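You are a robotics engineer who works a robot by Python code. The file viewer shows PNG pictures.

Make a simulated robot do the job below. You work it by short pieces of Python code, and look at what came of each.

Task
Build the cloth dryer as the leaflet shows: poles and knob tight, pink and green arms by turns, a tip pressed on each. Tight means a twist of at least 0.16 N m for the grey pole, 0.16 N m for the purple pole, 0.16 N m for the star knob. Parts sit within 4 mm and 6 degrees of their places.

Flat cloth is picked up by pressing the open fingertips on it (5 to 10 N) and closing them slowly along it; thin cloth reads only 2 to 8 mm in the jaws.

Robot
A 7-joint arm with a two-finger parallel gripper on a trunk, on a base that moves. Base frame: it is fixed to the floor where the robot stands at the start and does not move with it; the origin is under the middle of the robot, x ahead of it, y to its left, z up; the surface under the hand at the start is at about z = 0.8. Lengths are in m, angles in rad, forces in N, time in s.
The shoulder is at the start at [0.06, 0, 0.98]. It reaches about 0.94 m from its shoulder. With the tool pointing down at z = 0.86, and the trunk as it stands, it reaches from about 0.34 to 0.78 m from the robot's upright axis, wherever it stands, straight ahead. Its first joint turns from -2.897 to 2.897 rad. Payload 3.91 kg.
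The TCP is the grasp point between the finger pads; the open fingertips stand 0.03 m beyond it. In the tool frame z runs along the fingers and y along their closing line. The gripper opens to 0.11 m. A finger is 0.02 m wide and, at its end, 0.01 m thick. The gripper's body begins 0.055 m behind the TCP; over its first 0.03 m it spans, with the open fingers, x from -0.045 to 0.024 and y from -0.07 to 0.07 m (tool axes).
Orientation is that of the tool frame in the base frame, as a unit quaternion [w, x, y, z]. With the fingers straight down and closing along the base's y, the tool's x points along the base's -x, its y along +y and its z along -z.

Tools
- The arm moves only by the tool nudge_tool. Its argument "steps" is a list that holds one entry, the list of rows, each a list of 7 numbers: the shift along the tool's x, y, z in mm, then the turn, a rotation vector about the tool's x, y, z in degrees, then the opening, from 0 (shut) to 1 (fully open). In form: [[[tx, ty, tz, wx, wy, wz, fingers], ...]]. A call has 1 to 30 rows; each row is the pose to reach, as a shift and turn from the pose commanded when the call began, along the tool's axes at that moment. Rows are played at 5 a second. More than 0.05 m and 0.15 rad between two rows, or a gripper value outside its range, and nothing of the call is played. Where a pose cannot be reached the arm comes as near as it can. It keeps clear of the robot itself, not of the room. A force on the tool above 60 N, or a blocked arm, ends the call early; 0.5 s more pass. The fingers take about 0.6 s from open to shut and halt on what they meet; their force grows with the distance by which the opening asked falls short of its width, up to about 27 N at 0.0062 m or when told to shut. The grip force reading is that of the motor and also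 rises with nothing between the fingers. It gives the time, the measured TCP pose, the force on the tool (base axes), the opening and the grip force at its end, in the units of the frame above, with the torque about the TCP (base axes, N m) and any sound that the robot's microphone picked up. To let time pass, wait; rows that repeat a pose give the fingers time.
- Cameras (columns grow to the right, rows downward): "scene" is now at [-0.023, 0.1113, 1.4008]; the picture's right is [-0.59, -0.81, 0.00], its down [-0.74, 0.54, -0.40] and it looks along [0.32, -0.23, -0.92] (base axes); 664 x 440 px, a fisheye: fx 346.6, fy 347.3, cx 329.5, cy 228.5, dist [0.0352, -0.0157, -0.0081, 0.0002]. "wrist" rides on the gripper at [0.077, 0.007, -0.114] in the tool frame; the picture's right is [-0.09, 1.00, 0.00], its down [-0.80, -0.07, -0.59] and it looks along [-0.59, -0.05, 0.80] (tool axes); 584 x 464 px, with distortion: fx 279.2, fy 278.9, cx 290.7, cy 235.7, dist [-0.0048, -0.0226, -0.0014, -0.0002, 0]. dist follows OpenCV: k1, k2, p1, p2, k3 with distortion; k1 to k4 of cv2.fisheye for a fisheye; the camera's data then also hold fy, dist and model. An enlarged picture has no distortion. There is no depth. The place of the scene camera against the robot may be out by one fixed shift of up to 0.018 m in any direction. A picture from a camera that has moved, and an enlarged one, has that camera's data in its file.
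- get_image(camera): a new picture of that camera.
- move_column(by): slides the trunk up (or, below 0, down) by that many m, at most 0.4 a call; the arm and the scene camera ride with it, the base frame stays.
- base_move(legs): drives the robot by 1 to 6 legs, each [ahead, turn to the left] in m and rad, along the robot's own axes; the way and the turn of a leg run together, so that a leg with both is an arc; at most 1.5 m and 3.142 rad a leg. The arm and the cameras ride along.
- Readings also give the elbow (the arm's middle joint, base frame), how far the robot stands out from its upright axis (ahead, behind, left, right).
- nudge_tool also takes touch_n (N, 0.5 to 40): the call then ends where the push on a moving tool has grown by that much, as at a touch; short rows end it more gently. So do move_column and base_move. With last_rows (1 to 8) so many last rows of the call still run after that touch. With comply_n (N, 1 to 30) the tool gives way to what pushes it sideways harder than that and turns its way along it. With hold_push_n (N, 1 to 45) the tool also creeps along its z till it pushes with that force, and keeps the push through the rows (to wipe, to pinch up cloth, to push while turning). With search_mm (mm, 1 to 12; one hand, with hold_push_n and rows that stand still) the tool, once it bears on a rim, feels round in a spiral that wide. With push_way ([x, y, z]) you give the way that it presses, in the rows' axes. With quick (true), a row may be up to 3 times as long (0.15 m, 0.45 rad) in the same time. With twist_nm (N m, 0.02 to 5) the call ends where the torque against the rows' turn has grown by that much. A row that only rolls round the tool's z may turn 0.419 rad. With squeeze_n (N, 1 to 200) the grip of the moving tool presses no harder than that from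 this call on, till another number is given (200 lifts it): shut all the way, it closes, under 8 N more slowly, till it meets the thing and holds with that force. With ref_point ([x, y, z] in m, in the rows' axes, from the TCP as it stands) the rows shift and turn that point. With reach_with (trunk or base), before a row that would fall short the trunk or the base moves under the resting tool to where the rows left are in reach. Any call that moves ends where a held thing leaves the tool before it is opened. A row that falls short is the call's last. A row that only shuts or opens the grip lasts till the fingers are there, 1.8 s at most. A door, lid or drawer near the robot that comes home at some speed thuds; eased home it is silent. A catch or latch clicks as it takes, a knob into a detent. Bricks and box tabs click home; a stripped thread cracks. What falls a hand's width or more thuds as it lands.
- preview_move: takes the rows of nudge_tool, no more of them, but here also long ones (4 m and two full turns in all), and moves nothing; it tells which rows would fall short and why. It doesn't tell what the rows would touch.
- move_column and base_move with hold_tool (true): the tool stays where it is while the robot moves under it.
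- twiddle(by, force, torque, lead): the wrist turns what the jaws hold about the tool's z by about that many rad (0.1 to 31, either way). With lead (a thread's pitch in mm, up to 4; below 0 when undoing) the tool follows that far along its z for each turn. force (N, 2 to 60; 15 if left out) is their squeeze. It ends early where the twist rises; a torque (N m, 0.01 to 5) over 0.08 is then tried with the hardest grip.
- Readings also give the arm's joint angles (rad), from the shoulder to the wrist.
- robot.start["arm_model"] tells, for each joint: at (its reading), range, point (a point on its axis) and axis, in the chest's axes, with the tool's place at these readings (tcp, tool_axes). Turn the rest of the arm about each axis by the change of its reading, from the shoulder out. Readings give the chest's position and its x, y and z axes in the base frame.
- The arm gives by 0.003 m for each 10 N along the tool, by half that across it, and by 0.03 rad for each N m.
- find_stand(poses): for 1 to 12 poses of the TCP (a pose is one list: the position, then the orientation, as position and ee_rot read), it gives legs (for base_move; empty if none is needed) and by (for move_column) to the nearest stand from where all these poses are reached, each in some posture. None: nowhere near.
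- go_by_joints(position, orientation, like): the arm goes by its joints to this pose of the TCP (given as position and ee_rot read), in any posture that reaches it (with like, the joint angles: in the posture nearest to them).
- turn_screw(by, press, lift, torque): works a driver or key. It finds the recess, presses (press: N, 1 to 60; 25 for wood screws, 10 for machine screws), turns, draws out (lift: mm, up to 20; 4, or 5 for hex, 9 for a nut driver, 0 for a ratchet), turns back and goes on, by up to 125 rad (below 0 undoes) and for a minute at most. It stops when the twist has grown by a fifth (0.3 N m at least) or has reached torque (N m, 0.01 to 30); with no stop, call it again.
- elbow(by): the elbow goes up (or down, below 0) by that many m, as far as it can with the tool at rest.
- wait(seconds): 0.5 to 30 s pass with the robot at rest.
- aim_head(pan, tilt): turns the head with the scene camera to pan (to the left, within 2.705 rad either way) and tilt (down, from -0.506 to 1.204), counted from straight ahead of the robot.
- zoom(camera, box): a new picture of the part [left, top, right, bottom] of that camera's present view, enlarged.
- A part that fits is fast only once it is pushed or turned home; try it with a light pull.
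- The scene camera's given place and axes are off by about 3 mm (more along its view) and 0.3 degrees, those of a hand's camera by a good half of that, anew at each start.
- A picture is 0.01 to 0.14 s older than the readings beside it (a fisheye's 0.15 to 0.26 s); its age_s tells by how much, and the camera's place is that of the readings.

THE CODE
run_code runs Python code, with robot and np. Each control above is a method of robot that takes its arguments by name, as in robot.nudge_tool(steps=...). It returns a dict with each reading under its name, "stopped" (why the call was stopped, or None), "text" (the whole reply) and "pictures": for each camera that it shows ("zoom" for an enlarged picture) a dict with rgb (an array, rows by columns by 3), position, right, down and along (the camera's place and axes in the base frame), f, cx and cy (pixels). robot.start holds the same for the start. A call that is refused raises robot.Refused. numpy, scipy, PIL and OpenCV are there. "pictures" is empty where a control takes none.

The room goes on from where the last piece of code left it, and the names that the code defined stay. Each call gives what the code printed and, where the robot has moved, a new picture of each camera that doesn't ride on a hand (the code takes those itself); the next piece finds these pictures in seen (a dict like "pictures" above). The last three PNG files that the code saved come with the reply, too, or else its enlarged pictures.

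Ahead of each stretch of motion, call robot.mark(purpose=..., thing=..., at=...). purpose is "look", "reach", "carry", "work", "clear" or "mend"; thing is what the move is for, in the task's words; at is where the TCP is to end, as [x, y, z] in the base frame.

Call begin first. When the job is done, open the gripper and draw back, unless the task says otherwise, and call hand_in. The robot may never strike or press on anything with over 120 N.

Request:
begin()

```text
The code runs in /workdir/runs/start0.
time_s: 0.0
position: [0.3871, -0.0602, 1.082]
ee_rot: [0.0, -0.001, 1.0, 0.0]
force: [0.2, 1.0, 0.2]
torque: [0.01, 0.03, 0.0]
grip_width: 0.1097
grip_force: 0.1
joint angles: [0.182, -0.129, -0.002, 2.021, 0.0, 1.251, -0.183]
elbow: [0.052, 0.0011, 1.3617]
trunk travel left (down, up): [-0.425, 0.185]
robot x, y, heading: [0.0019, -0.0009, 0.001]
stands out: [0.432, 0.25, 0.258, 0.258]
chest position: [0.0002, -0.0002, 0.9789]
chest axes: [[1.0, 0.0, 0.0], [0.0, 1.0, -0.0001], [0.0, 0.0001, 1.0]]
head pan, tilt: [-0.627, 1.161]
at 0 s; pictures: scene
```

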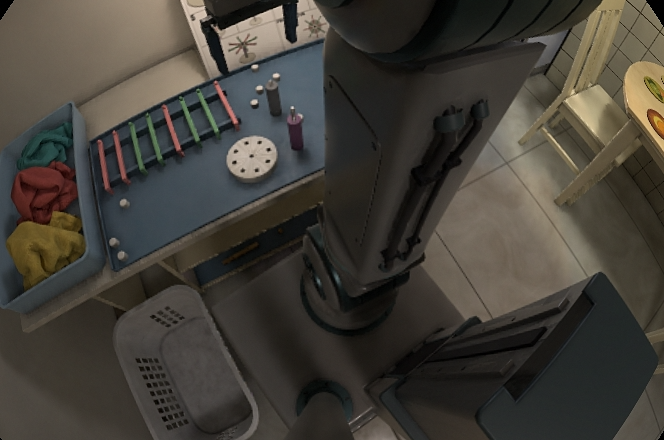

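```python
from PIL import Image
print(robot.start.keys())
print(robot.start['arm_model'])
w=robot.get_image(camera='wrist')
print(w['text'])
print({k:v for k,v in w['pictures']['wrist'].items() if k!='rgb'})
Image.fromarray(w['pictures']['wrist']['rgb']).save('w0.png')
z=robot.zoom(camera='scene',box=[70,30,350,280])
print(z['text'])
Image.fromarray(z['pictures']['zoom']['rgb']).save('z0.png')
print({k:v for k,v in z['pictures']['zoom'].items() if k!='rgb'})
```

```text
dict_keys(['stopped', 'text', 'time_s', 'position', 'ee_rot', 'force', 'torque', 'grip_width', 'grip_force', 'joint angles', 'elbow', 'trunk travel left (down, up)', 'robot x, y, heading', 'stands out', 'chest position', 'chest axes', 'head pan, tilt', 'pictures', 'arm_model'])
{'at': [0.18099, -0.1295, -0.00157, 2.02057, -0.00035, 1.25053, -0.18256], 'range': [[-2.86234, 2.86234], [-1.46608, 2.05949], [-2.56563, 2.56563], [0.03491, 2.56563], [-2.86234, 2.86234], [-2.00713, 2.00713], [-3.00197, 3.00197]], 'point': [[0.06, -0.0001, -0.1599], [0.06, -0.0001, 0.0001], [0.0455, 0.0026, 0.1131], [0.0486, 0.0019, 0.3818], [0.1648, -0.0195, 0.3824], [0.3869, -0.0605, 0.3075], [0.3869, -0.0605, 0.2375]], 'axis': [[0.0, 0.0001, -1.0], [0.1801, 0.9837, 0.0001], [-0.1271, 0.0232, 0.9916], [0.1816, 0.9834, 0.0003], [0.9334, -0.1723, -0.3147], [0.1815, 0.9834, 0.0], [0.0, 0.0, -1.0]], 'slides': [False, False, False, False, False, False, False], 'tcp': [0.3869, -0.0605, 0.1025], 'tool_axes': [[-1.0, 0.0, 0.0], [0.0, 1.0, 0.0], [0.0, 0.0, -1.0]]}
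taken
{'position': array([ 0.3096, -0.0547,  1.1977]), 'right': array([8.780e-02, 9.961e-01, 8.000e-04]), 'down': array([ 0.8016, -0.0711,  0.5937]), 'along': array([ 0.5914, -0.0515, -0.8047]), 'f': 279.2, 'cx': 290.7, 'cy': 235.7, 'fy': 278.9, 'dist': array([-0.0048, -0.0226, -0.0014, -0.0002,  0.    ]), 'model': 'radial', 'age_s': 0.026}
1.70 times; it has an f, cx and cy of its own
{'position': array([-0.023 ,  0.1113,  1.4008]), 'right': array([-5.865e-01, -8.099e-01,  1.000e-04]), 'down': array([-0.7426,  0.5378, -0.3991]), 'along': array([ 0.3232, -0.2341, -0.9169]), 'f': 587.6, 'cx': 625.3, 'cy': 516.9, 'age_s': 0.233}
at 0 s; pictures: w0.png, z0.png
```

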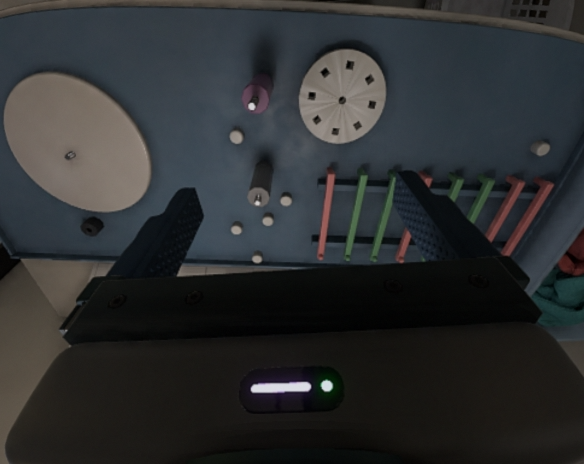

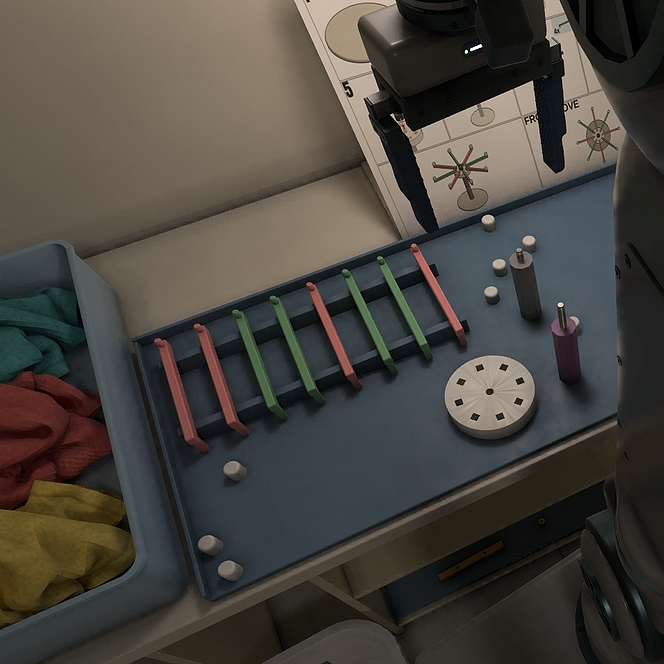

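```python
def Z(cam,box,name=None):
    z=robot.zoom(camera=cam,box=box)
    p=z['pictures']['zoom']
    if name: Image.fromarray(p['rgb']).save(name)
    return p
z1=Z('scene',[170,0,340,100],'z1.png')
z2=Z('wrist',[0,40,200,260],'z2.png')
z3=Z('wrist',[200,30,420,280],'z3.png')
print(z1['rgb'].shape,z2['rgb'].shape)
```

```text
(664, 664, 3) (462, 584, 3)
at 0 s; pictures: z1.png, z2.png, z3.png
```

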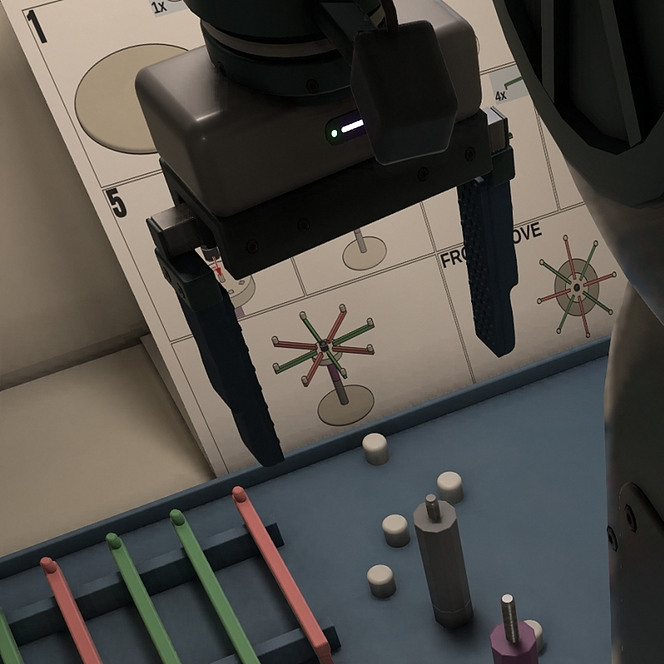

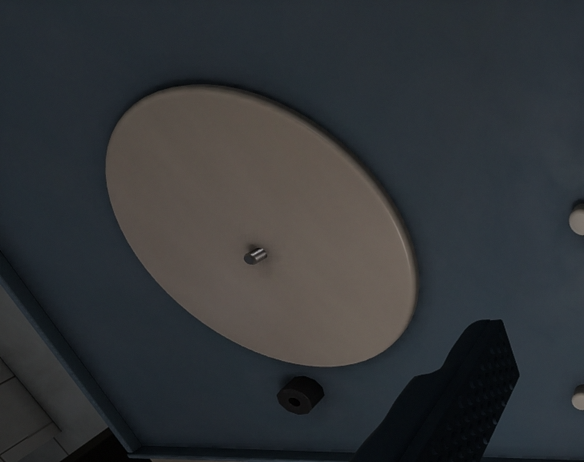

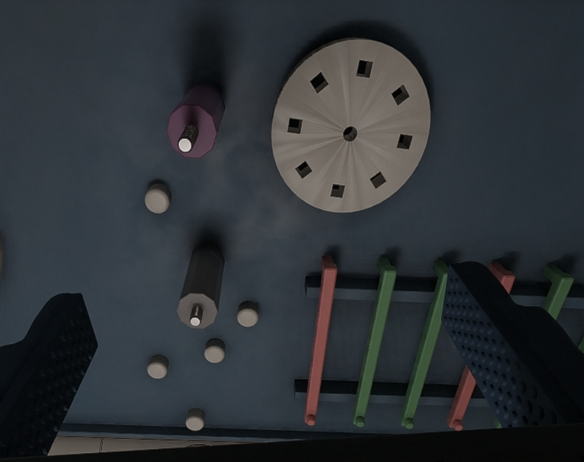

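```python
import cv2
from scipy.spatial.transform import Rotation as Rot
def camR(p): return np.array([p['right'],p['down'],p['along']],float).T
def ray(p,u,v):
    fx=p['f']; fy=p.get('fy',fx)
    K=np.array([[fx,0,p['cx']],[0,fy,p['cy']],[0,0,1.]])
    pt=np.array([[[u,v]]],float)
    if 'dist' in p and p['dist'] is not None and np.any(np.array(p['dist'])!=0):
        if 'fish' in str(p.get('model','')): n=cv2.fisheye.undistortPoints(pt,K,np.array(p['dist'],float))[0,0]
        else: n=cv2.undistortPoints(pt,K,np.array(p['dist'],float))[0,0]
    else: n=np.array([(u-p['cx'])/fx,(v-p['cy'])/fy])
    d=camR(p)@np.array([n[0],n[1],1.]); return np.array(p['position'],float),d/np.linalg.norm(d)
def onz(p,u,v,z):
    o,d=ray(p,u,v); return o+d*(z-o[2])/d[2]
def proj(p,X):
    X=np.atleast_2d(np.array(X,float)); c=(X-np.array(p['position']))@camR(p)
    fx=p['f']; fy=p.get('fy',fx)
    K=np.array([[fx,0,p['cx']],[0,fy,p['cy']],[0,0,1.]])
    if 'dist' in p and p['dist'] is not None and np.any(np.array(p['dist'])!=0):
        if 'fish' in str(p.get('model','')): r=cv2.fisheye.projectPoints(c[:,None,:],np.zeros(3),np.zeros(3),K,np.array(p['dist'],float))[0][:,0]
        else: r=cv2.projectPoints(c,np.zeros(3),np.zeros(3),K,np.array(p['dist'],float))[0][:,0]
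    else: r=np.c_[c[:,0]/c[:,2]*fx+p['cx'],c[:,1]/c[:,2]*fy+p['cy']]
    return r
def tri(obs):
    A=np.zeros((3,3));b=np.zeros(3);L=[]
    for p,u,v in obs:
        o,d=ray(p,u,v);M=np.eye(3)-np.outer(d,d);A+=M;b+=M@o;L.append((o,M))
    X=np.linalg.solve(A,b); return X,[round(float(np.linalg.norm(M@(X-o)))*1000,1) for o,M in L]
np.set_printoptions(precision=4,suppress=True,linewidth=150)
print({k:v for k,v in robot.start['pictures']['scene'].items() if k!='rgb'})
z0=z['pictures']['zoom']
print('hub',tri([(z0,489.5,391.5),(z3,349.5,133.5)]))
print('purple top',tri([(z0,561,306),(z3,185,145)]))
print('grey top',tri([(z1,431.5,498),(z3,195.5,321)]))
print('tip',tri([(z1,375,442),(z3,195,421)]))
print('tip',tri([(z1,449.5,480),(z3,157,368)]))
print('tip',tri([(z1,395,523),(z3,214,352)]))
print('tip',tri([(z1,380,574),(z3,247,316)]))
print('arm end',tri([(z1,239,491),(z3,310.5,421)]))
print('arm end',tri([(z1,177,514),(z3,360,423)]))
```

```text
{'position': array([-0.023 ,  0.1113,  1.4008]), 'right': array([-0.5865, -0.8099,  0.0001]), 'down': array([-0.7426,  0.5378, -0.3991]), 'along': array([ 0.3232, -0.2341, -0.9169]), 'f': 346.6, 'cx': 329.5, 'cy': 228.5, 'fy': 347.3, 'dist': array([ 0.0352, -0.0157, -0.0081,  0.0002]), 'model': 'fisheye', 'age_s': 0.233}
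hub (array([0.3809, 0.0015, 0.8526]), [4.2, 4.2])
purple top (array([ 0.3586, -0.0888,  0.9484]), [2.3, 2.3])
grey top (array([ 0.4547, -0.0993,  0.9403]), [3.2, 3.2])
tip (array([ 0.5889, -0.1263,  0.8736]), [4.8, 4.8])
tip (array([ 0.5288, -0.147 ,  0.876 ]), [3.4, 3.4])
tip (array([ 0.526 , -0.1021,  0.8658]), [4.5, 4.5])
tip (array([ 0.5012, -0.0739,  0.8576]), [4.6, 4.6])
arm end (array([ 0.6024, -0.0294,  0.871 ]), [5.8, 5.8])
arm end (array([0.6124, 0.0132, 0.8669]), [5.8, 5.8])
at 0 s; pictures: none, as the robot has not moved
```

```python
a=Z('scene',[215,15,275,75],'z1.png')
b=Z('scene',[275,0,335,55],'z2.png')
c=Z('scene',[245,65,320,160],'z3.png')
```

```text
at 0 s; pictures: z1.png, z2.png, z3.png
```

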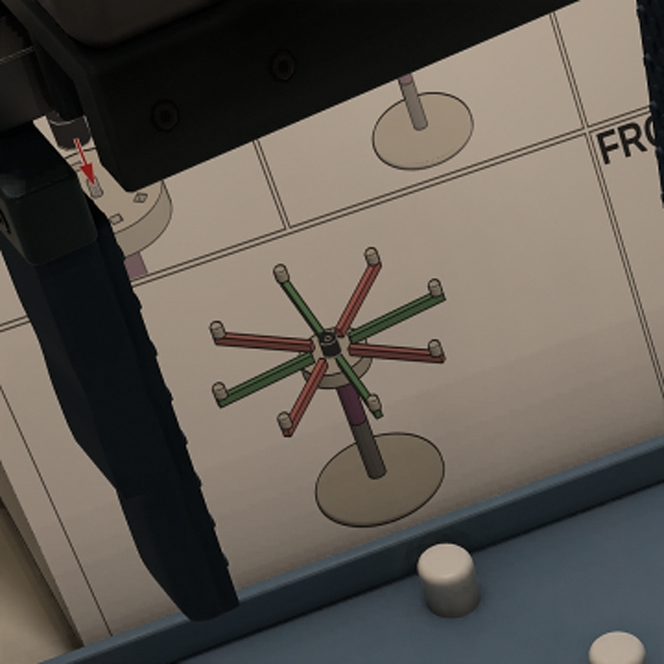

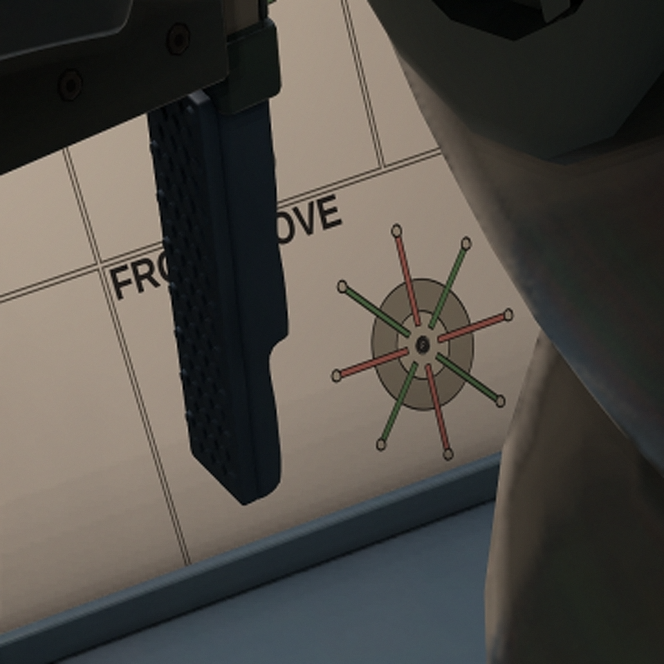

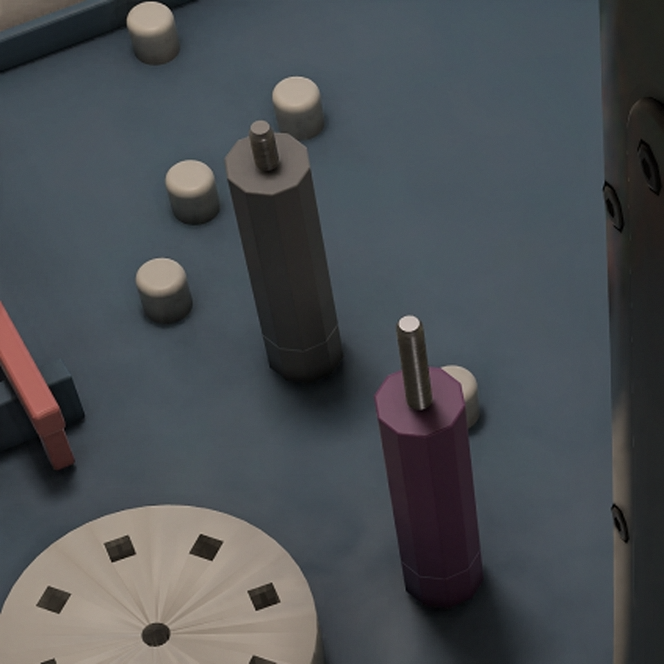

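```python
def save(p,name,gain=1.0,gamma=1.0):
    im=p['rgb'] if isinstance(p,dict) else p
    im=np.clip(255*(im/255.*gain)**gamma,0,255).astype(np.uint8)
    Image.fromarray(im).save(name)
wa=Z('wrist',[215,145,305,240]); save(wa,'z1.png',2.0,0.8)
wb=Z('wrist',[215,55,305,150]); save(wb,'z2.png',2.0,0.8)
wc=Z('wrist',[40,140,130,245]); save(wc,'z3.png',2.0,0.8)
for p in (wa,wb,wc): print({k:v for k,v in p.items() if k!='rgb'})
```

```text
{'position': array([ 0.3096, -0.0547,  1.1977]), 'right': array([0.0878, 0.9961, 0.0008]), 'down': array([ 0.8016, -0.0711,  0.5937]), 'along': array([ 0.5914, -0.0515, -0.8047]), 'f': 1357.1, 'cx': 441.4, 'cy': 440.9, 'age_s': 0.026}
{'position': array([ 0.3096, -0.0547,  1.1977]), 'right': array([0.0878, 0.9961, 0.0008]), 'down': array([ 0.8016, -0.0711,  0.5937]), 'along': array([ 0.5914, -0.0515, -0.8047]), 'f': 1343.4, 'cx': 440.4, 'cy': 874.6, 'age_s': 0.026}
{'position': array([ 0.3096, -0.0547,  1.1977]), 'right': array([0.0878, 0.9961, 0.0008]), 'down': array([ 0.8016, -0.0711,  0.5937]), 'along': array([ 0.5914, -0.0515, -0.8047]), 'f': 1198.6, 'cx': 1189.6, 'cy': 419.9, 'age_s': 0.026}
at 0 s; pictures: z1.png, z2.png, z3.png
```

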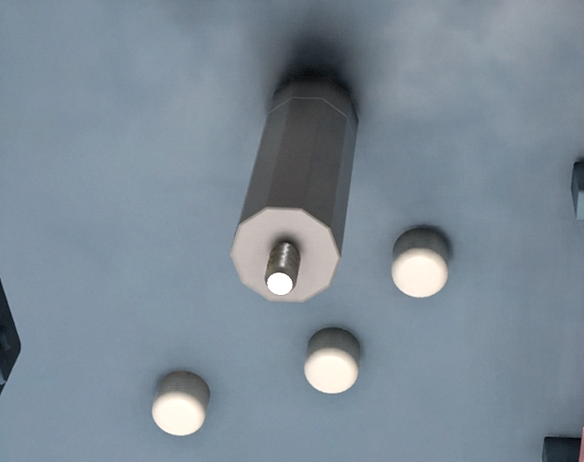

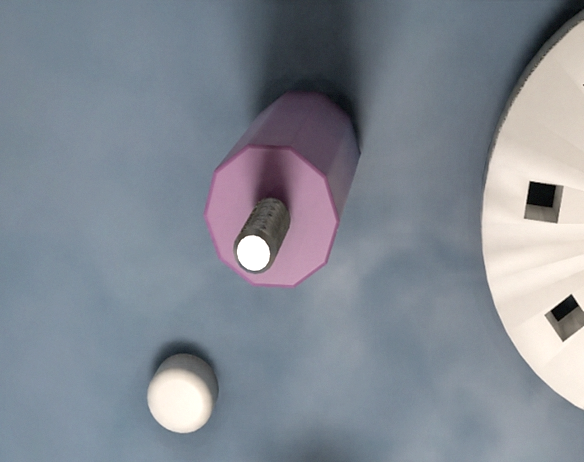

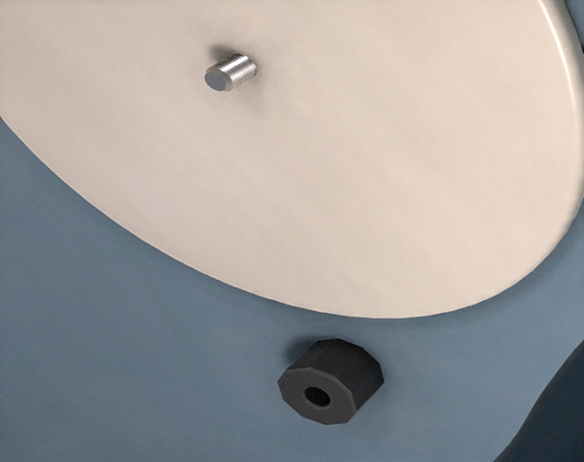

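```python
P0=np.array(robot.start['position'])
fr=[P0+[dx,-0.0549,-0.03] for dx in (0.01,-0.01)]+[P0+[-0.01,-0.0649,-0.03]]
print(proj(b,fr))
fl=[P0+[dx,0.0649,-0.03] for dx in (0.01,-0.01)]+[P0+[-0.01,0.0549,-0.03]]
print(proj(a,fl))
W0=w['pictures']['wrist']
print(proj(W0,fr),proj(W0,fl))
fa=Z('wrist',[150,170,220,240]); save(fa,'z1.png',2.5,0.7)
fb=Z('wrist',[370,150,440,220]); save(fb,'z2.png',2.5,0.7)
print(proj(fa,fr),proj(fb,[P0+[dx,0.0549,-0.03] for dx in (0.01,-0.01)]+[P0+[-0.01,0.0649,-0.03]]))
save(a,'z3.png',2.0,0.7)
```

```text
[[229.4673 518.7039]
 [283.3778 573.5037]
 [324.3199 553.4991]]
[[198.3171 631.4908]
 [248.3532 692.9191]
 [294.27   670.4839]]
[[205.3965 216.1127]
 [196.0583 186.7729]
 [179.1306 188.1701]] [[402.8234 201.0784]
 [408.1914 169.462 ]
 [389.9266 170.9333]]
[[426.9523 303.925 ]
 [365.4571 110.8673]
 [253.7652 120.0125]] [[164.0284 346.0834]
 [191.0691 139.0468]
 [311.8679 129.156 ]]
at 0 s; pictures: z1.png, z2.png, z3.png
```

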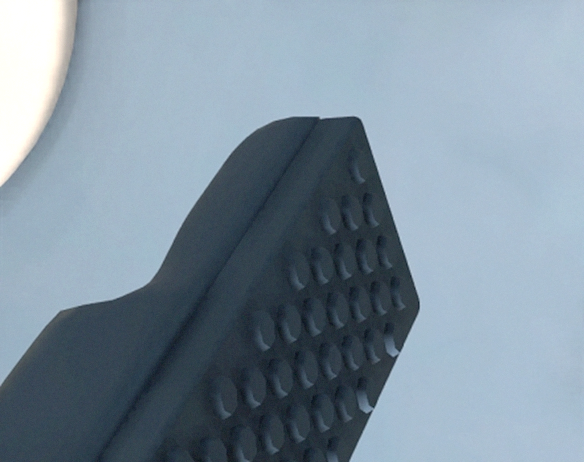

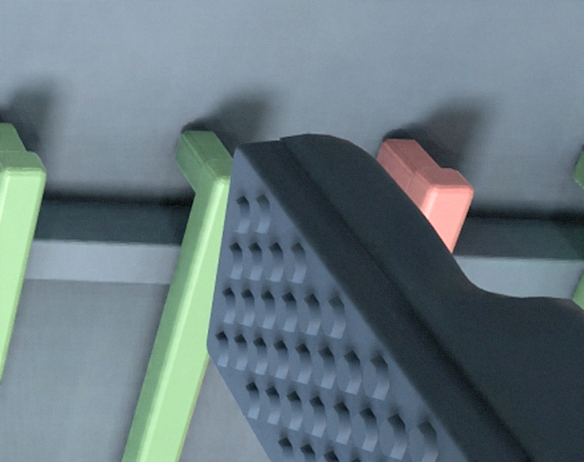

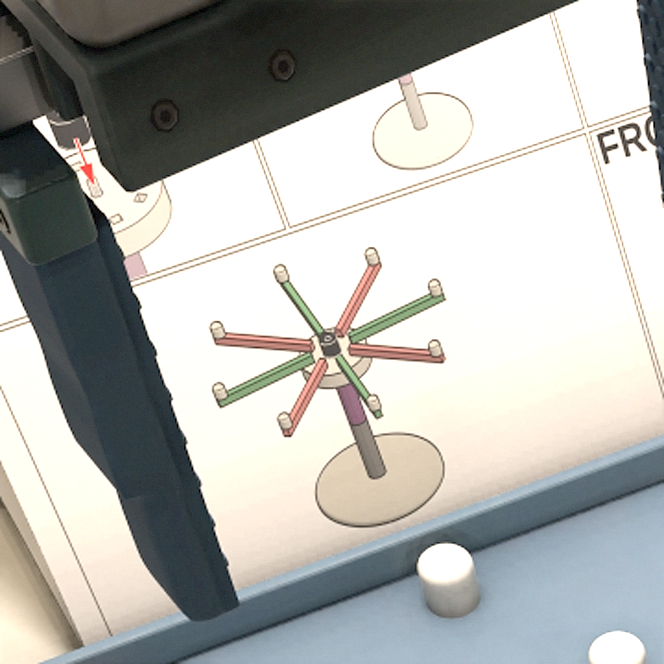

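```python
from scipy.optimize import least_squares
def sh(p,s):
    q=dict(p); q['position']=np.array(p['position'])+s; return q
corr={'hub':[(z0,489.5,391.5),(z3,349.5,133.5)],
'ptop':[(c,408.5,324),(wb,253,253)],
'gtop':[(c,260.5,127.5),(wa,279.5,283.5)],
'gface':[(c,267.5,163),(wa,286,255)],
'pface':[(c,421,401),(wb,272,216)],
't1':[(c,161,275),(wa,419,273)],
't2':[(c,190,177),(wa,331,370)],
't3':[(c,296,94),(wa,179,413)],
'a1':[(z1,239,491),(z3,310.5,421)],
'a2':[(z1,177,514),(z3,360,423)]}
wsh=np.array([0,-0.001,0])
known=[(b,191,453,P0+[0.01,-0.0569,-0.03]),(b,245,505,P0+[-0.01,-0.0569,-0.03]),(a,239,605,P0+[-0.01,0.0569,-0.03])]
def res(s):
    r=[]
    for k,(o1,o2) in corr.items():
        oa,da=ray(sh(o1[0],s),*o1[1:]); ob,db=ray(sh(o2[0],wsh),*o2[1:])
        n=np.cross(da,db); n/=np.linalg.norm(n); r.append((oa-ob)@n*1000)
    for p,u,v,X in known:
        o,d=ray(sh(p,s),u,v); r+=list(np.cross(X-o,d)*1000)
    return np.array(r)
sol=least_squares(res,np.zeros(3),x_scale=0.001); print(sol.x,res(sol.x))
SS=sol.x
for k,(o1,o2) in corr.items(): print(k,tri([(sh(o1[0],SS),*o1[1:]),(sh(o2[0],wsh),*o2[1:])]))
```

```text
[-0.017   0.0006 -0.0037] [-0.1463  0.002  -0.0981 -0.2313 -0.7447  0.015   0.1862  0.0253  0.4334 -0.1797  0.3646  0.1208  0.3816  0.1291 -0.0659  0.1998 -0.0006 -0.1182
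  0.0388]
hub (array([0.3838, 0.0009, 0.8261]), [0.1, 0.1])
ptop (array([ 0.3626, -0.0958,  0.9232]), [0.0, 0.0])
gtop (array([ 0.473 , -0.11  ,  0.9052]), [0.0, 0.0])
gface (array([ 0.4723, -0.1096,  0.8918]), [0.1, 0.1])
pface (array([ 0.3618, -0.0956,  0.8917]), [0.4, 0.4])
t1 (array([ 0.5199, -0.081 ,  0.8215]), [0.0, 0.0])
t2 (array([ 0.5531, -0.1134,  0.8226]), [0.1, 0.1])
t3 (array([ 0.5658, -0.1671,  0.8226]), [0.0, 0.0])
a1 (array([ 0.6189, -0.0322,  0.8452]), [0.2, 0.2])
a2 (array([0.6249, 0.0128, 0.8453]), [0.1, 0.1])
at 0 s; pictures: none, as the robot has not moved
```

```python
def S(p): return sh(p,SS)
def Wc(p): return sh(p,wsh)
# decagon vertices
gv=[(230.5,254),(239,225),(266,207.5),(300,209),(330,227),(341,257),(332,285),(303,302),(268,301),(241,282)]
pv=[(205,215),(216,170),(249,145),(290,146),(326,176),(339,220),(327,263),(296,286),(255,286),(219,258)]
def polyfit(p,vs,z,n=10):
    X=np.array([onz(p,u,v,z) for u,v in vs]); c0=X.mean(0); d=X-c0
    an=np.arctan2(d[:,1],d[:,0]); ph=np.angle(np.exp(1j*n*an).mean())/n
    return c0,np.linalg.norm(d,axis=1).mean(),np.degrees(ph)
print('grey',polyfit(Wc(wa),gv,0.8918)); print('purple',polyfit(Wc(wb),pv,0.8918))
for zz in (0.80,0.803,0.806,0.81):
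    th=np.linspace(0,2*np.pi,60)
    for cc,nm in (((0.4723,-0.1096),'g'),((0.3618,-0.0956),'p')):
        r=proj(S(c),np.c_[cc[0]+0.0125*np.cos(th),cc[1]+0.0125*np.sin(th),0*th+zz]); print(zz,nm,r[:,1].max(),r[:,0].min(),r[:,0].max())
for zz in (0.812,0.816,0.82):
    print('stud foot',onz(Wc(wc),244,66,zz),'top',onz(Wc(wc),217,80,zz+0.013))
print('knob',onz(Wc(wc),317,396,0.824))
print('wrist floor', proj(Wc(wa),[[0.4723-0.0125,-0.1096,zz] for zz in (0.8,0.803,0.806,0.81)]))
```

```text
grey (array([ 0.4725, -0.1097,  0.8918]), np.float64(0.014130270805591113), np.float64(10.818638386407935))
purple (array([ 0.3622, -0.0952,  0.8918]), np.float64(0.013991863358155335), np.float64(10.892236858969865))
0.8 g 392.28223664527843 273.9163702502387 342.8104217374447
0.8 p 616.459533424709 409.2460011736059 481.7549977030178
0.803 g 386.43962099747307 272.5887301658961 341.7329634448126
0.803 p 611.1583563123554 408.36256619627613 481.1477480950367
0.806 g 380.55439810954067 271.2514641879013 340.6477028368502
0.806 p 605.8164134038466 407.4723839718655 480.5358632492721
0.81 g 372.6403468420764 269.4532874521151 339.18840456652606
0.81 p 598.6295924662826 406.27484433591167 479.71271421925474
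stud foot [ 0.4219 -0.3768  0.812 ] top [ 0.4217 -0.3771  0.825 ]
stud foot [ 0.4207 -0.3735  0.816 ] top [ 0.4205 -0.3736  0.829 ]
stud foot [ 0.4195 -0.3701  0.82  ] top [ 0.4193 -0.3702  0.833 ]
knob [ 0.5435 -0.4103  0.824 ]
wrist floor [[306.8206  72.0404]
 [306.0347  75.7711]
 [305.2394  79.546 ]
 [304.1642  84.6496]]
at 0 s; pictures: none, as the robot has not moved
```

```python
R0=np.diag([-1.,1,-1])
def Ryaw(deg): return Rot.from_euler('z',deg,degrees=True).as_matrix()@R0
def q2R(q): return Rot.from_quat([q[1],q[2],q[3],q[0]]).as_matrix()
def R2q(R):
    q=Rot.from_matrix(R).as_quat(); return [float(q[3]),float(q[0]),float(q[1]),float(q[2])]
def yawof(R):
    M=R@R0.T; return np.degrees(np.arctan2(M[1,0]-M[0,1],M[0,0]+M[1,1]))
class St: pass
st=St(); st.p=P0.copy(); st.R=q2R(robot.start['ee_rot']); st.g=1.0; st.last=robot.start
def brief(r):
    R=q2R(r['ee_rot'])
    print('t',r['time_s'],'pos',np.array(r['position']),'yaw %.1f'%yawof(R),'z-axis',R[:,2].round(3),'F',r['force'],'T',r['torque'],'w',r['grip_width'],'gf',r['grip_force'],'stop:',r['stopped'])
    for l in r['text'].split('\n'):
        if not any(l.startswith(k) for k in ('time_s','position','ee_rot','force:','torque:','grip_','joint','elbow','trunk','robot x','stands','chest','head')): print('   |',l)
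def sync(r=None):
    r=r or st.last; st.p=np.array(r['position'],float); st.R=q2R(r['ee_rot'])
def torows(poses):
    rows=[]
    for p,R,g in poses:
        d=st.R.T@(np.array(p)-st.p)*1000; rv=np.degrees(Rot.from_matrix(st.R.T@R).as_rotvec())
        rows.append([float(x) for x in (*d,*rv,min(1,max(0,g)))])
    return rows
def play(poses,quiet=False,**kw):
    r=robot.nudge_tool(steps=[torows(poses)],**kw); st.last=r
    st.g=poses[-1][2]
    if r['stopped'] or any(k in kw for k in ('hold_push_n','comply_n')): sync(r)
    else: st.p=np.array(poses[-1][0],float); st.R=poses[-1][1]
    if not quiet: brief(r)
    return r
def plan(wps,vmax=0.044,wmax=0.135,blend=0.03,acc=0.014):
    """wps: (pos, yaw or R or None, opening or None); flowing path with rounded corners, eased ends"""
    P=[st.p];Rs=[st.R];G=[st.g]
    for p,R,g in wps:
        P.append(np.array(p,float)); Rs.append(Rs[-1] if R is None else (Ryaw(R) if np.isscalar(R) else R)); G.append(G[-1] if g is None else g)
    k=vmax/wmax; dp=[];dr=[];dg=[]
    for i in range(len(P)-1):
        rv=Rot.from_matrix(Rs[i+1]@Rs[i].T).as_rotvec()
        L=max(np.linalg.norm(P[i+1]-P[i]),np.linalg.norm(rv)*k,1e-3); n=max(1,int(np.ceil(L/0.0005)))
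        for j in range(n):
            t=j/n; dp.append(P[i]+t*(P[i+1]-P[i])); dr.append(Rot.from_rotvec(rv*t).as_matrix()@Rs[i]); dg.append(G[i]+t*(G[i+1]-G[i]))
    dp.append(P[-1]);dr.append(Rs[-1]);dg.append(G[-1]); dp=np.array(dp);dr=np.array(dr);N=len(dp); L=(N-1)*0.0005
    for n in range(1,200):
        v=np.array([min(vmax,acc*(i+0.7),acc*(n-i-0.3)) for i in range(n)])
        if v.sum()>=L: break
    s=np.cumsum(v)/v.sum()*(N-1); out=[]
    for si in s:
        i=int(round(si)); h=int(min(blend/0.0005,i,N-1-i))
        out.append((dp[i-h:i+h+1].mean(0),Rot.from_matrix(dr[i-h:i+h+1]).mean().as_matrix(),dg[i]))
    return out
def go(wps,vmax=0.044,blend=0.03,acc=0.014,wmax=0.135,quiet=False,**kw):
    ps=plan(wps,vmax=vmax,blend=blend,acc=acc,wmax=wmax)
    while ps:
        n=30 if len(ps)<=30 or len(ps)>=40 else 20
        r=play(ps[:n],quiet=quiet,**kw); ps=ps[n:]
        if r['stopped']: break
    return r
def mark(purpose,thing,at): robot.mark(purpose=purpose,thing=thing,at=[round(float(x),4) for x in at])
def pic(cam='wrist',name=None,gain=1.8):
    p=robot.get_image(camera=cam)['pictures'][cam]
    if name: save(p,name,gain,0.8)
    return p
def ZX(cam,X,half,name=None,gain=1.8,full=None):
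    full=full or pic(cam)
    u,v=proj(S(full) if cam=='scene' else full,X)[0]
    hw=half*(584/464 if cam=='wrist' else 1)
    H,Wd=full['rgb'].shape[:2]
    box=[int(max(0,u-hw)),int(max(0,v-half)),int(min(Wd,u+hw)),int(min(H,v+half))]
    p=Z(cam,box)
    if name: save(p,name,gain,0.8)
    return p
GP=np.array([0.4724,-0.1097]); PP=np.array([0.362,-0.0954])
mark('reach','grey pole',[*GP,0.878])
r=go([([*GP,0.955],-25.2,0.55)])
W1=pic('wrist','w.png')
g1=ZX('wrist',[*GP,0.87],70,'z1.png',full=W1)
print(proj(g1,[[*GP,0.8918],[*GP,0.9052]]))
```

```text
t 2.2 pos [ 0.4732 -0.1106  0.9555] yaw -25.5 z-axis [ 0.     0.002 -1.   ] F [0.6, -0.3, 0.2] T [-0.01, -0.02, 0.04] w 0.061 gf 0.1 stop: None
[[293.6168 271.1648]
 [293.7517 298.6674]]
at 2 s; pictures: scene, w.png, z1.png
```

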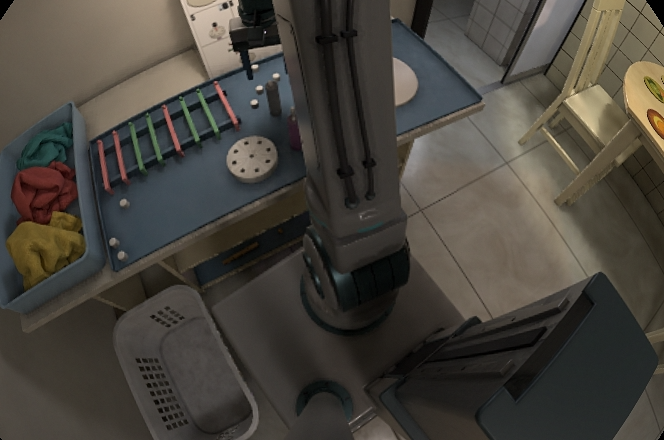

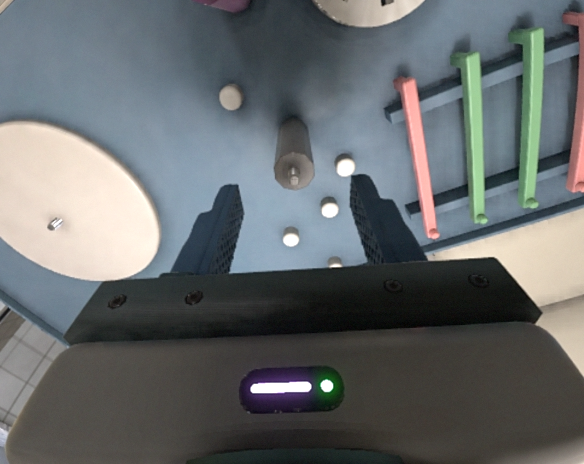

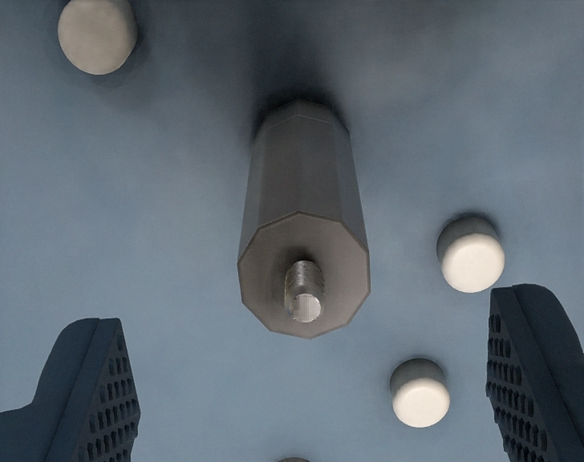

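```python
s1=ZX('wrist',[0.421,-0.375,0.82],39,'z1.png',full=W1,gain=1.3)
ar1=Z('wrist',[370,20,584,250]); save(ar1,'z2.png',1.6,0.8)
lf=Z('scene',[170,0,260,80]); save(lf,'z3.png',1.3,0.8)
sb=Z('scene',[370,20,450,120])
```

```text
at 2 s; pictures: z1.png, z2.png, z3.png
```

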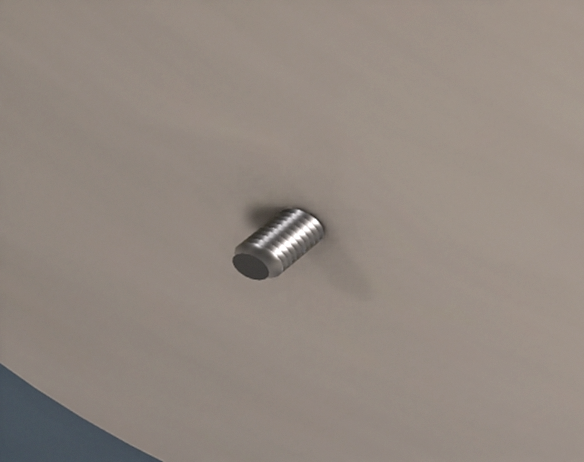

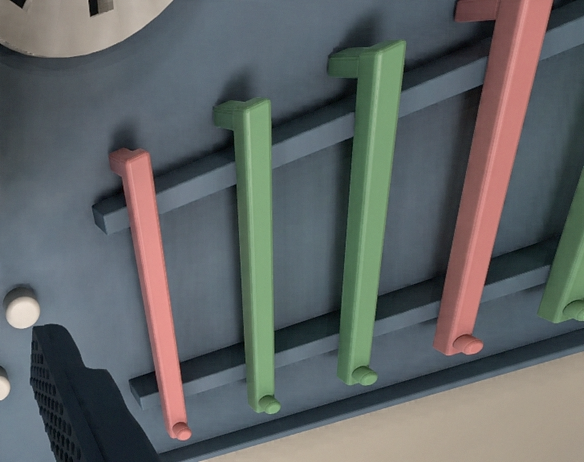

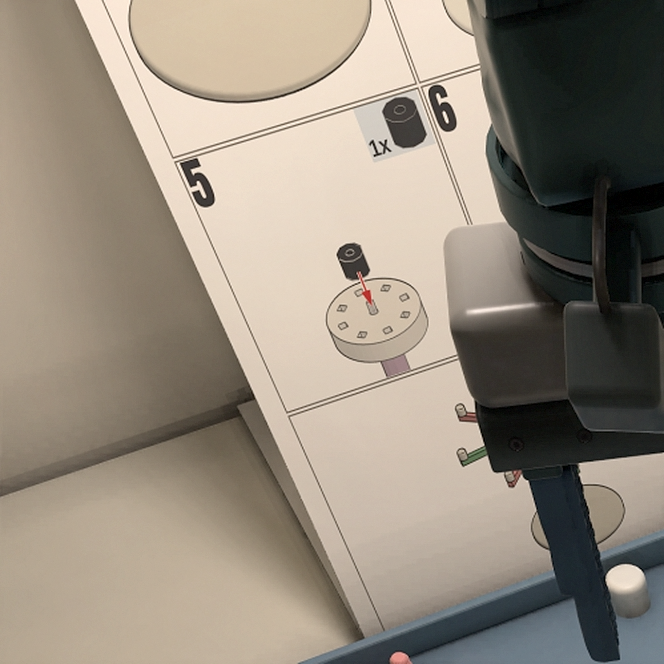

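```python
OBS={k:[('s',)+tuple(o1),('w',)+tuple(o2)] for k,(o1,o2) in corr.items() if k not in('a1','a2')}
OBS['gtop'].append(('w',g1,306,307)); OBS['gface'].append(('w',g1,304,274.5))
OBS['t1'].append(('w',g1,472.5,263)); OBS['t2'].append(('w',g1,421,402))
OBS['stud']=[('w',wc,216,80),('w',s1,251,266.5)]
OBS['a1']=[('s',z1,239,491),('w',z3,310.5,422),('w',ar1,184,434)]
OBS['a2']=[('s',z1,177,514),('w',z3,360,424),('w',ar1,273,408)]
KN=[('s',)+k for k in known]
# fingers in wrist view: (pic,u,v,sign,x, pose P,R,half width)
R1=q2R(r['ee_rot']); P1=np.array(r['position']); Rs0=q2R(robot.start['ee_rot'])
FG=[(fa,420,306,-1,-1,P0,Rs0,0.05485),(fa,359,117,-1,1,P0,Rs0,0.05485),(fb,208,348,1,-1,P0,Rs0,0.05485),(fb,235,146,1,1,P0,Rs0,0.05485),
    (g1,141,413,-1,-1,P1,R1,0.0305),(g1,119,318,-1,1,P1,R1,0.0305),(g1,486,393,1,-1,P1,R1,0.0305),(g1,492,288,1,1,P1,R1,0.0305)]
CAL={'w':np.zeros(6),'s':np.r_[SS,0,0,0]}
def cal(p,kind,x=None):
    x=CAL[kind] if x is None else x
    q=dict(p); C=camR(p); C2=C@Rot.from_rotvec(x[3:]).as_matrix()
    q['position']=np.array(p['position'])+(C@x[:3] if kind=='w' else x[:3])
    q['right'],q['down'],q['along']=C2.T; return q
def bundle(verbose=True):
    keys=list(OBS); X0=[tri([(cal(o[1],o[0]),o[2],o[3]) for o in OBS[k]])[0] for k in keys]
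    def f(x,det=False):
        xs={'w':x[:6],'s':x[6:12]}; fg=x[12:15]; r=[];D={}
        for i,k in enumerate(keys):
            X=x[15+3*i:18+3*i]; D[k]=[]
            for kind,p,u,v in OBS[k]:
                o,d=ray(cal(p,kind,xs[kind]),u,v); e=np.cross(X-o,d)*1000; r+=list(e/(0.3 if kind=='w' else 0.5)); D[k].append(round(float(np.linalg.norm(e)),2))
        for kind,p,u,v,X in KN:
            o,d=ray(cal(p,kind,xs[kind]),u,v); r+=list(np.cross(X-o,d)*1000/0.7)
        D['fg']=[]
        for p,u,v,sg,sx,P,R,hw in FG:
            X=P+R@np.array([sx*(0.01+fg[0]),sg*(hw+fg[1]),0.03+fg[2]])
            o,d=ray(cal(p,'w',xs['w']),u,v); e=np.cross(X-o,d)*1000; r+=list(e/0.3); D['fg'].append(round(float(np.linalg.norm(e)),2))
        r+=list(x[:3]/0.0017)+list(x[3:6]/0.003)+list(x[6:9]/0.015)+list(x[9:12]/0.005)+list(fg/np.array([0.001,0.002,0.0005]))
        return D if det else np.array(r)
    x0=np.r_[CAL['w'],CAL['s'],0,0.002,0,np.ravel(X0)]
    s=least_squares(f,x0,x_scale=0.001); x=s.x
    CAL['w']=x[:6];CAL['s']=x[6:12]; D=f(x,True)
    PT={k:x[15+3*i:18+3*i] for i,k in enumerate(keys)}
    if verbose:
        print('w',x[:6]*1000,'s',x[6:12]*1000,'fg',x[12:15]*1000,D['fg'])
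        for k in keys: print(k,PT[k],D[k])
    return PT
PT=bundle()
def S(p): return cal(p,'s')
def Wc(p): return cal(p,'w')
```

```text
w [-2.3474 -2.0488  3.1023 -8.269   1.747  -5.0228] s [-16.299   -0.5301  -9.9327   7.6064  -2.3068   0.5248] fg [-0.217   1.0816 -0.1865] [0.65, 0.62, 0.5, 0.82, 0.69, 0.44, 0.74, 0.71]
hub [ 0.3859 -0.0012  0.8267] [0.51, 0.18]
ptop [ 0.3643 -0.0969  0.9233] [0.25, 0.09]
gtop [ 0.4732 -0.1102  0.9073] [0.19, 0.15, 0.21]
gface [ 0.4723 -0.1098  0.8945] [0.14, 0.11, 0.09]
pface [ 0.3639 -0.0966  0.892 ] [0.3, 0.11]
t1 [ 0.5201 -0.0818  0.8248] [0.13, 0.04, 0.04]
t2 [ 0.553  -0.1137  0.8263] [0.05, 0.17, 0.16]
t3 [ 0.5651 -0.1663  0.8272] [0.38, 0.14]
stud [ 0.4204 -0.3618  0.8434] [0.64, 0.64]
a1 [ 0.6175 -0.0331  0.8498] [0.19, 0.24, 0.19]
a2 [0.6235 0.0114 0.8498] [0.35, 0.19, 0.23]
at 2 s; pictures: none, as the robot has not moved
```

```python
for x in (np.zeros(6),CAL['w']):
    for p,u,v,sg,sx,P,R,hw in FG:
        o,d=ray(cal(p,'w',x),u,v); o=R.T@(o-P); d=R.T@d
        print(hw,sg,sx,(o+d*(0.03-o[2])/d[2])*1000,o*1000)
    print()
print(R1.T@camR(g1),Rs0.T@camR(fa))
print(r['ee_rot'],r['joint angles'],r['chest position'],r['robot x, y, heading'])
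```

```text
0.05485 -1 -1 [-10.0481 -55.6313  30.    ] [  77.4888    5.655  -115.7   ]
0.05485 -1 1 [  9.5933 -55.613   30.    ] [  77.4888    5.655  -115.7   ]
0.05485 1 -1 [-10.6655  58.8729  30.    ] [  77.4888    5.655  -115.7   ]
0.05485 1 1 [ 8.9313 58.6854 30.    ] [  77.4888    5.655  -115.7   ]
0.0305 -1 -1 [-10.1481 -29.4016  30.    ] [  78.1156    7.0337 -116.952 ]
0.0305 -1 1 [  9.4678 -29.6284  30.    ] [  78.1156    7.0337 -116.952 ]
0.0305 1 -1 [-11.4075  34.9873  30.    ] [  78.1156    7.0337 -116.952 ]
0.0305 1 1 [ 9.4539 35.2376 30.    ] [  78.1156    7.0337 -116.952 ]

0.05485 -1 -1 [ -9.7601 -56.6646  30.    ] [  77.5073    3.3027 -111.9853]
0.05485 -1 1 [  9.5675 -56.6787  30.    ] [  77.5073    3.3027 -111.9853]
0.05485 1 -1 [-9.6393 55.4871 30.    ] [  77.5073    3.3027 -111.9853]
0.05485 1 1 [ 9.6083 55.1496 30.    ] [  77.5073    3.3027 -111.9853]
0.0305 -1 -1 [ -9.7235 -30.9211  30.    ] [  78.1289    4.6756 -113.2415]
0.0305 -1 1 [  9.5744 -31.2025  30.    ] [  78.1289    4.6756 -113.2415]
0.0305 1 -1 [-10.5532  32.1664  30.    ] [  78.1289    4.6756 -113.2415]
0.0305 1 1 [ 9.9531 32.2754 30.    ] [  78.1289    4.6756 -113.2415]

[[-0.0874 -0.8017 -0.5913]
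 [ 0.9962 -0.0699 -0.0526]
 [ 0.0009 -0.5937  0.8046]] [[-0.0898 -0.8015 -0.5913]
 [ 0.9959 -0.0727 -0.0527]
 [-0.0008 -0.5937  0.8047]]
[0.0, 0.221, 0.975, 0.001] [0.216, 0.234, -0.052, 1.984, 0.017, 0.925, 0.168] [0.0002, -0.0003, 0.9789] [0.0019, -0.0009, 0.001]
at 2 s; pictures: none, as the robot has not moved
```

```python
for i in range(3):
    g=robot.get_image(camera='wrist'); p=g['pictures']['wrist']; print(g.keys(),p['position'],p['along'],p['right'])
print(W1['position'],g1['position'],s1['position'])
AM=robot.start['arm_model']
def fk(q,r=None):
    r=r or st.last
    T=np.eye(4)
    for i in range(7):
        ax=np.array(AM['axis'][i]);ax/=np.linalg.norm(ax);pt=np.array(AM['point'][i])
        Ri=Rot.from_rotvec(ax*(q[i]-AM['at'][i])).as_matrix(); Ti=np.eye(4);Ti[:3,:3]=Ri;Ti[:3,3]=pt-Ri@pt; T=T@Ti
    p=T[:3,:3]@np.array(AM['tcp'])+T[:3,3]; R=T[:3,:3]@np.array(AM['tool_axes']).T
    C=np.array(r['chest axes']).T
    return C@p+np.array(r['chest position']),C@R
pf,Rf=fk(r['joint angles'],r); print(pf,yawof(Rf),Rf[:,2],r['position'])
print(r['text'])
```

```text
dict_keys(['stopped', 'text', 'taken', 'pictures']) [ 0.4057 -0.0708  1.0725] [ 0.5112 -0.3008 -0.805 ] [0.5084 0.8611 0.001 ]
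dict_keys(['stopped', 'text', 'taken', 'pictures']) [ 0.4057 -0.0708  1.0725] [ 0.5112 -0.3008 -0.805 ] [0.5084 0.8611 0.001 ]
dict_keys(['stopped', 'text', 'taken', 'pictures']) [ 0.4057 -0.0708  1.0725] [ 0.5112 -0.3008 -0.805 ] [0.5084 0.8611 0.001 ]
[ 0.4057 -0.0708  1.0725] [ 0.4057 -0.0708  1.0725] [ 0.4057 -0.0708  1.0725]
[ 0.4724 -0.1103  0.9542] -25.49450863698284 [-0.0006  0.0019 -1.    ] [0.4732, -0.1106, 0.9555]
time_s: 2.2
position: [0.4732, -0.1106, 0.9555]
ee_rot: [0.0, 0.221, 0.975, 0.001]
force: [0.6, -0.3, 0.2]
torque: [-0.01, -0.02, 0.04]
grip_width: 0.061
grip_force: 0.1
joint angles: [0.216, 0.234, -0.052, 1.984, 0.017, 0.925, 0.168]
elbow: [0.1807, -0.0297, 1.3402]
joints allow a turn about the tool's z of: [2.967, -3.316]
trunk travel left (down, up): [-0.425, 0.185]
robot x, y, heading: [0.0019, -0.0009, 0.001]
stands out: [0.526, 0.25, 0.258, 0.258]
chest position: [0.0002, -0.0003, 0.9789]
chest axes: [[1.0, 0.0, 0.0], [0.0, 1.0, 0.0], [0.0, 0.0, 1.0]]
head pan, tilt: [-0.627, 1.161]
at 2 s; pictures: none, as the robot has not moved
```

```python
Cn=np.array([[-0.0886,-0.8016,-0.5913],[0.99605,-0.0713,-0.0527],[0,-0.5937,0.8046]]); u_,_,vt=np.linalg.svd(Cn); Cn=u_@vt
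Tn=np.array([0.077,0.007,-0.114]); Tg=np.array([0.0775,0.0065,-0.1167])
VIEW={}
def key(p): return tuple(np.round(p['position'],4))
def regview(p,r=None):
    r=r or st.last; k=key(p)
    if k not in VIEW:
        pf,Rf=fk(r['joint angles'],r); Rc=camR(p)@Cn.T; u_,_,vt=np.linalg.svd(Rc); Rc=u_@vt
        R=Rot.from_matrix([Rf,Rc,q2R(r['ee_rot'])]).mean(weights=[1,1,0.5]).as_matrix()
        pc=np.array(p['position'])-R@Tg
        VIEW[k]=dict(P=(pf+pc+np.array(r['position']))/3,R=R,d=np.zeros(6),src=(pf,pc,np.array(r['position'])))
    return VIEW[k]
regview(W0,robot.start); regview(W1,r)
CAL['w']=np.zeros(6)
def toolpose(p,d=None):
    V=VIEW[key(p)]; d=V['d'] if d is None else d
    return V['P']+d[:3],Rot.from_rotvec(d[3:]).as_matrix()@V['R']
def calw(p,x=None,d=None):
    x=CAL['w'] if x is None else x
    if key(p) not in VIEW: regview(p)
    P,R=toolpose(p,d); q=dict(p); q['position']=P+R@(Tn+x[:3]); q['right'],q['down'],q['along']=(R@Cn@Rot.from_rotvec(x[3:]).as_matrix()).T; return q
FG=[(fa,420,306,-1,-1,0.055),(fa,359,117,-1,1,0.055),(fb,208,348,1,-1,0.055),(fb,235,146,1,1,0.055),
    (g1,141,413,-1,-1,0.0303),(g1,119,318,-1,1,0.0303),(g1,486,393,1,-1,0.0303),(g1,492,288,1,1,0.0303)]
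def bundle(verbose=True):
    keys=list(OBS); vk=sorted({key(o[1]) for k in keys for o in OBS[k] if o[0]=='w'}); nv=len(vk)
    C=lambda o:(calw(o[1]) if o[0]=='w' else cal(o[1],'s'))
    X0=[tri([(C(o),o[2],o[3]) for o in OBS[k]])[0] for k in keys]
    def nray(p,u,v):
        o,d=ray(p,u,v); return camR(p).T@d
    NR={k:[nray(*o[1:]) for o in OBS[k]] for k in keys}; NF=[nray(*f[:3]) for f in FG]
    def f(x,det=False):
        xw=x[:6];xs=x[6:12]; fg=x[12:15]; dv=x[15:15+6*nv].reshape(nv,6); XX=x[15+6*nv:].reshape(-1,3); r=[];D={}
        Cm=Cn@Rot.from_rotvec(xw[3:]).as_matrix(); Tm=Tn+xw[:3]; Rs=Rot.from_rotvec(xs[3:]).as_matrix(); cams={}
        for j,k in enumerate(vk):
            V=VIEW[k]; R=Rot.from_rotvec(dv[j,3:]).as_matrix()@V['R']; cams[k]=(V['P']+dv[j,:3]+R@Tm,R@Cm)
        for i,k in enumerate(keys):
            D[k]=[]
            for (kind,p,u,v),n in zip(OBS[k],NR[k]):
                o,Cc=cams[key(p)] if kind=='w' else (np.array(p['position'])+xs[:3],camR(p)@Rs)
                e=np.cross(XX[i]-o,Cc@n)*1000; r+=list(e/(0.25 if kind=='w' else 0.5)); D[k].append(round(float(np.linalg.norm(e)),2))
        for kind,p,u,v,X in KN:
            o,d=ray(cal(p,kind,xs),u,v); r+=list(np.cross(X-o,d)*1000/1.0)
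        D['fg']=[]
        for (p,u,v,sg,sx,hw),n in zip(FG,NF):
            X=np.array([sx*(0.01+fg[0]),sg*(hw+fg[1]),0.03+fg[2]]); e=np.cross(X-Tm,Cm@n)*1000; r+=list(e/0.25); D['fg'].append(round(float(np.linalg.norm(e)),2))
        r+=list(x[:3]/0.0017)+list(x[3:6]/0.003)+list(x[6:9]/0.015)+list(x[9:12]/0.005)+list(fg/np.array([0.001,0.002,0.0005]))+list((dv/np.r_[[0.0005]*3,[0.001]*3]).ravel())
        return D if det else np.array(r)
    x0=np.r_[CAL['w'],CAL['s'],0,0.001,0,np.zeros(6*nv),np.ravel(X0)]
    x=least_squares(f,x0,x_scale=0.001).x
    CAL['w']=x[:6];CAL['s']=x[6:12]; D=f(x,True)
    for j,k in enumerate(vk): VIEW[k]['d']=x[15+6*j:21+6*j]
    PT={k:x[15+6*nv+3*i:18+6*nv+3*i] for i,k in enumerate(keys)}
    if verbose:
        print('w',x[:6]*1000,'s',x[6:12]*1000,'fg',x[12:15]*1000,D['fg'])
        for k in vk: print('view',k,(VIEW[k]['d']*1000).round(1))
        for k in keys: print(k,PT[k],D[k])
    return PT
def Wc(p): return calw(p)
PT=bundle()
for V in VIEW.values(): print(V['src'])
```

```text
w [-0.1939 -2.6389  0.9629 -1.3104 -0.8098 -3.7974] s [-13.0133  -0.3381  -8.0319   2.5355   2.0003  -0.2809] fg [-0.2511  1.163  -0.08  ] [0.1, 0.06, 0.23, 0.15, 0.34, 0.09, 0.59, 0.18]
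view (np.float64(0.3096), np.float64(-0.0547), np.float64(1.1977)) [ 0.3  0.2  0.4 -0.1 -0.5  0.4]
view (np.float64(0.4057), np.float64(-0.0708), np.float64(1.0725)) [-0.3 -0.2 -0.4  0.3  0.3 -0.4]
hub [ 0.3841 -0.0013  0.8275] [0.4, 0.1]
ptop [ 0.3631 -0.0966  0.9241] [0.17, 0.04]
gtop [ 0.4718 -0.1102  0.9071] [0.14, 0.09, 0.12]
gface [ 0.4708 -0.1098  0.8945] [0.15, 0.11, 0.07]
pface [ 0.3625 -0.0963  0.8929] [0.41, 0.1]
t1 [ 0.5181 -0.0821  0.8243] [0.2, 0.03, 0.06]
t2 [ 0.5507 -0.1139  0.826 ] [0.15, 0.05, 0.04]
t3 [ 0.5631 -0.1666  0.8264] [0.22, 0.06]
stud [ 0.4188 -0.3647  0.8399] [0.12, 0.12]
a1 [ 0.6166 -0.0336  0.8475] [0.17, 0.07, 0.06]
a2 [0.6228 0.0108 0.8475] [0.3, 0.03, 0.1]
(array([ 0.3869, -0.0611,  1.0811]), array([ 0.387 , -0.0611,  1.081 ]), array([ 0.3871, -0.0602,  1.082 ]))
(array([ 0.4724, -0.1103,  0.9542]), array([ 0.4728, -0.1098,  0.9557]), array([ 0.4732, -0.1106,  0.9555]))
at 2 s; pictures: none, as the robot has not moved
```

```python
GP=np.array([0.4711,-0.1099])
mark('reach','grey pole',[*GP,0.880])
ps=plan([([*GP,0.880],-25.2,0.42)])
ps+= [(ps[-1][0],ps[-1][1],0.0)]
r=play(ps,squeeze_n=20)
W2=pic('wrist','w.png'); regview(W2)
g2=ZX('wrist',[*GP,0.86],70,'z1.png',full=W2)
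```

```text
t 4.6 pos [ 0.4714 -0.1105  0.8798] yaw -25.5 z-axis [-0.002  0.    -1.   ] F [0.8, -1.2, 0.0] T [0.0, -0.01, -0.05] w 0.0277 gf 18.9 stop: None
at 5 s; pictures: scene, w.png, z1.png
```

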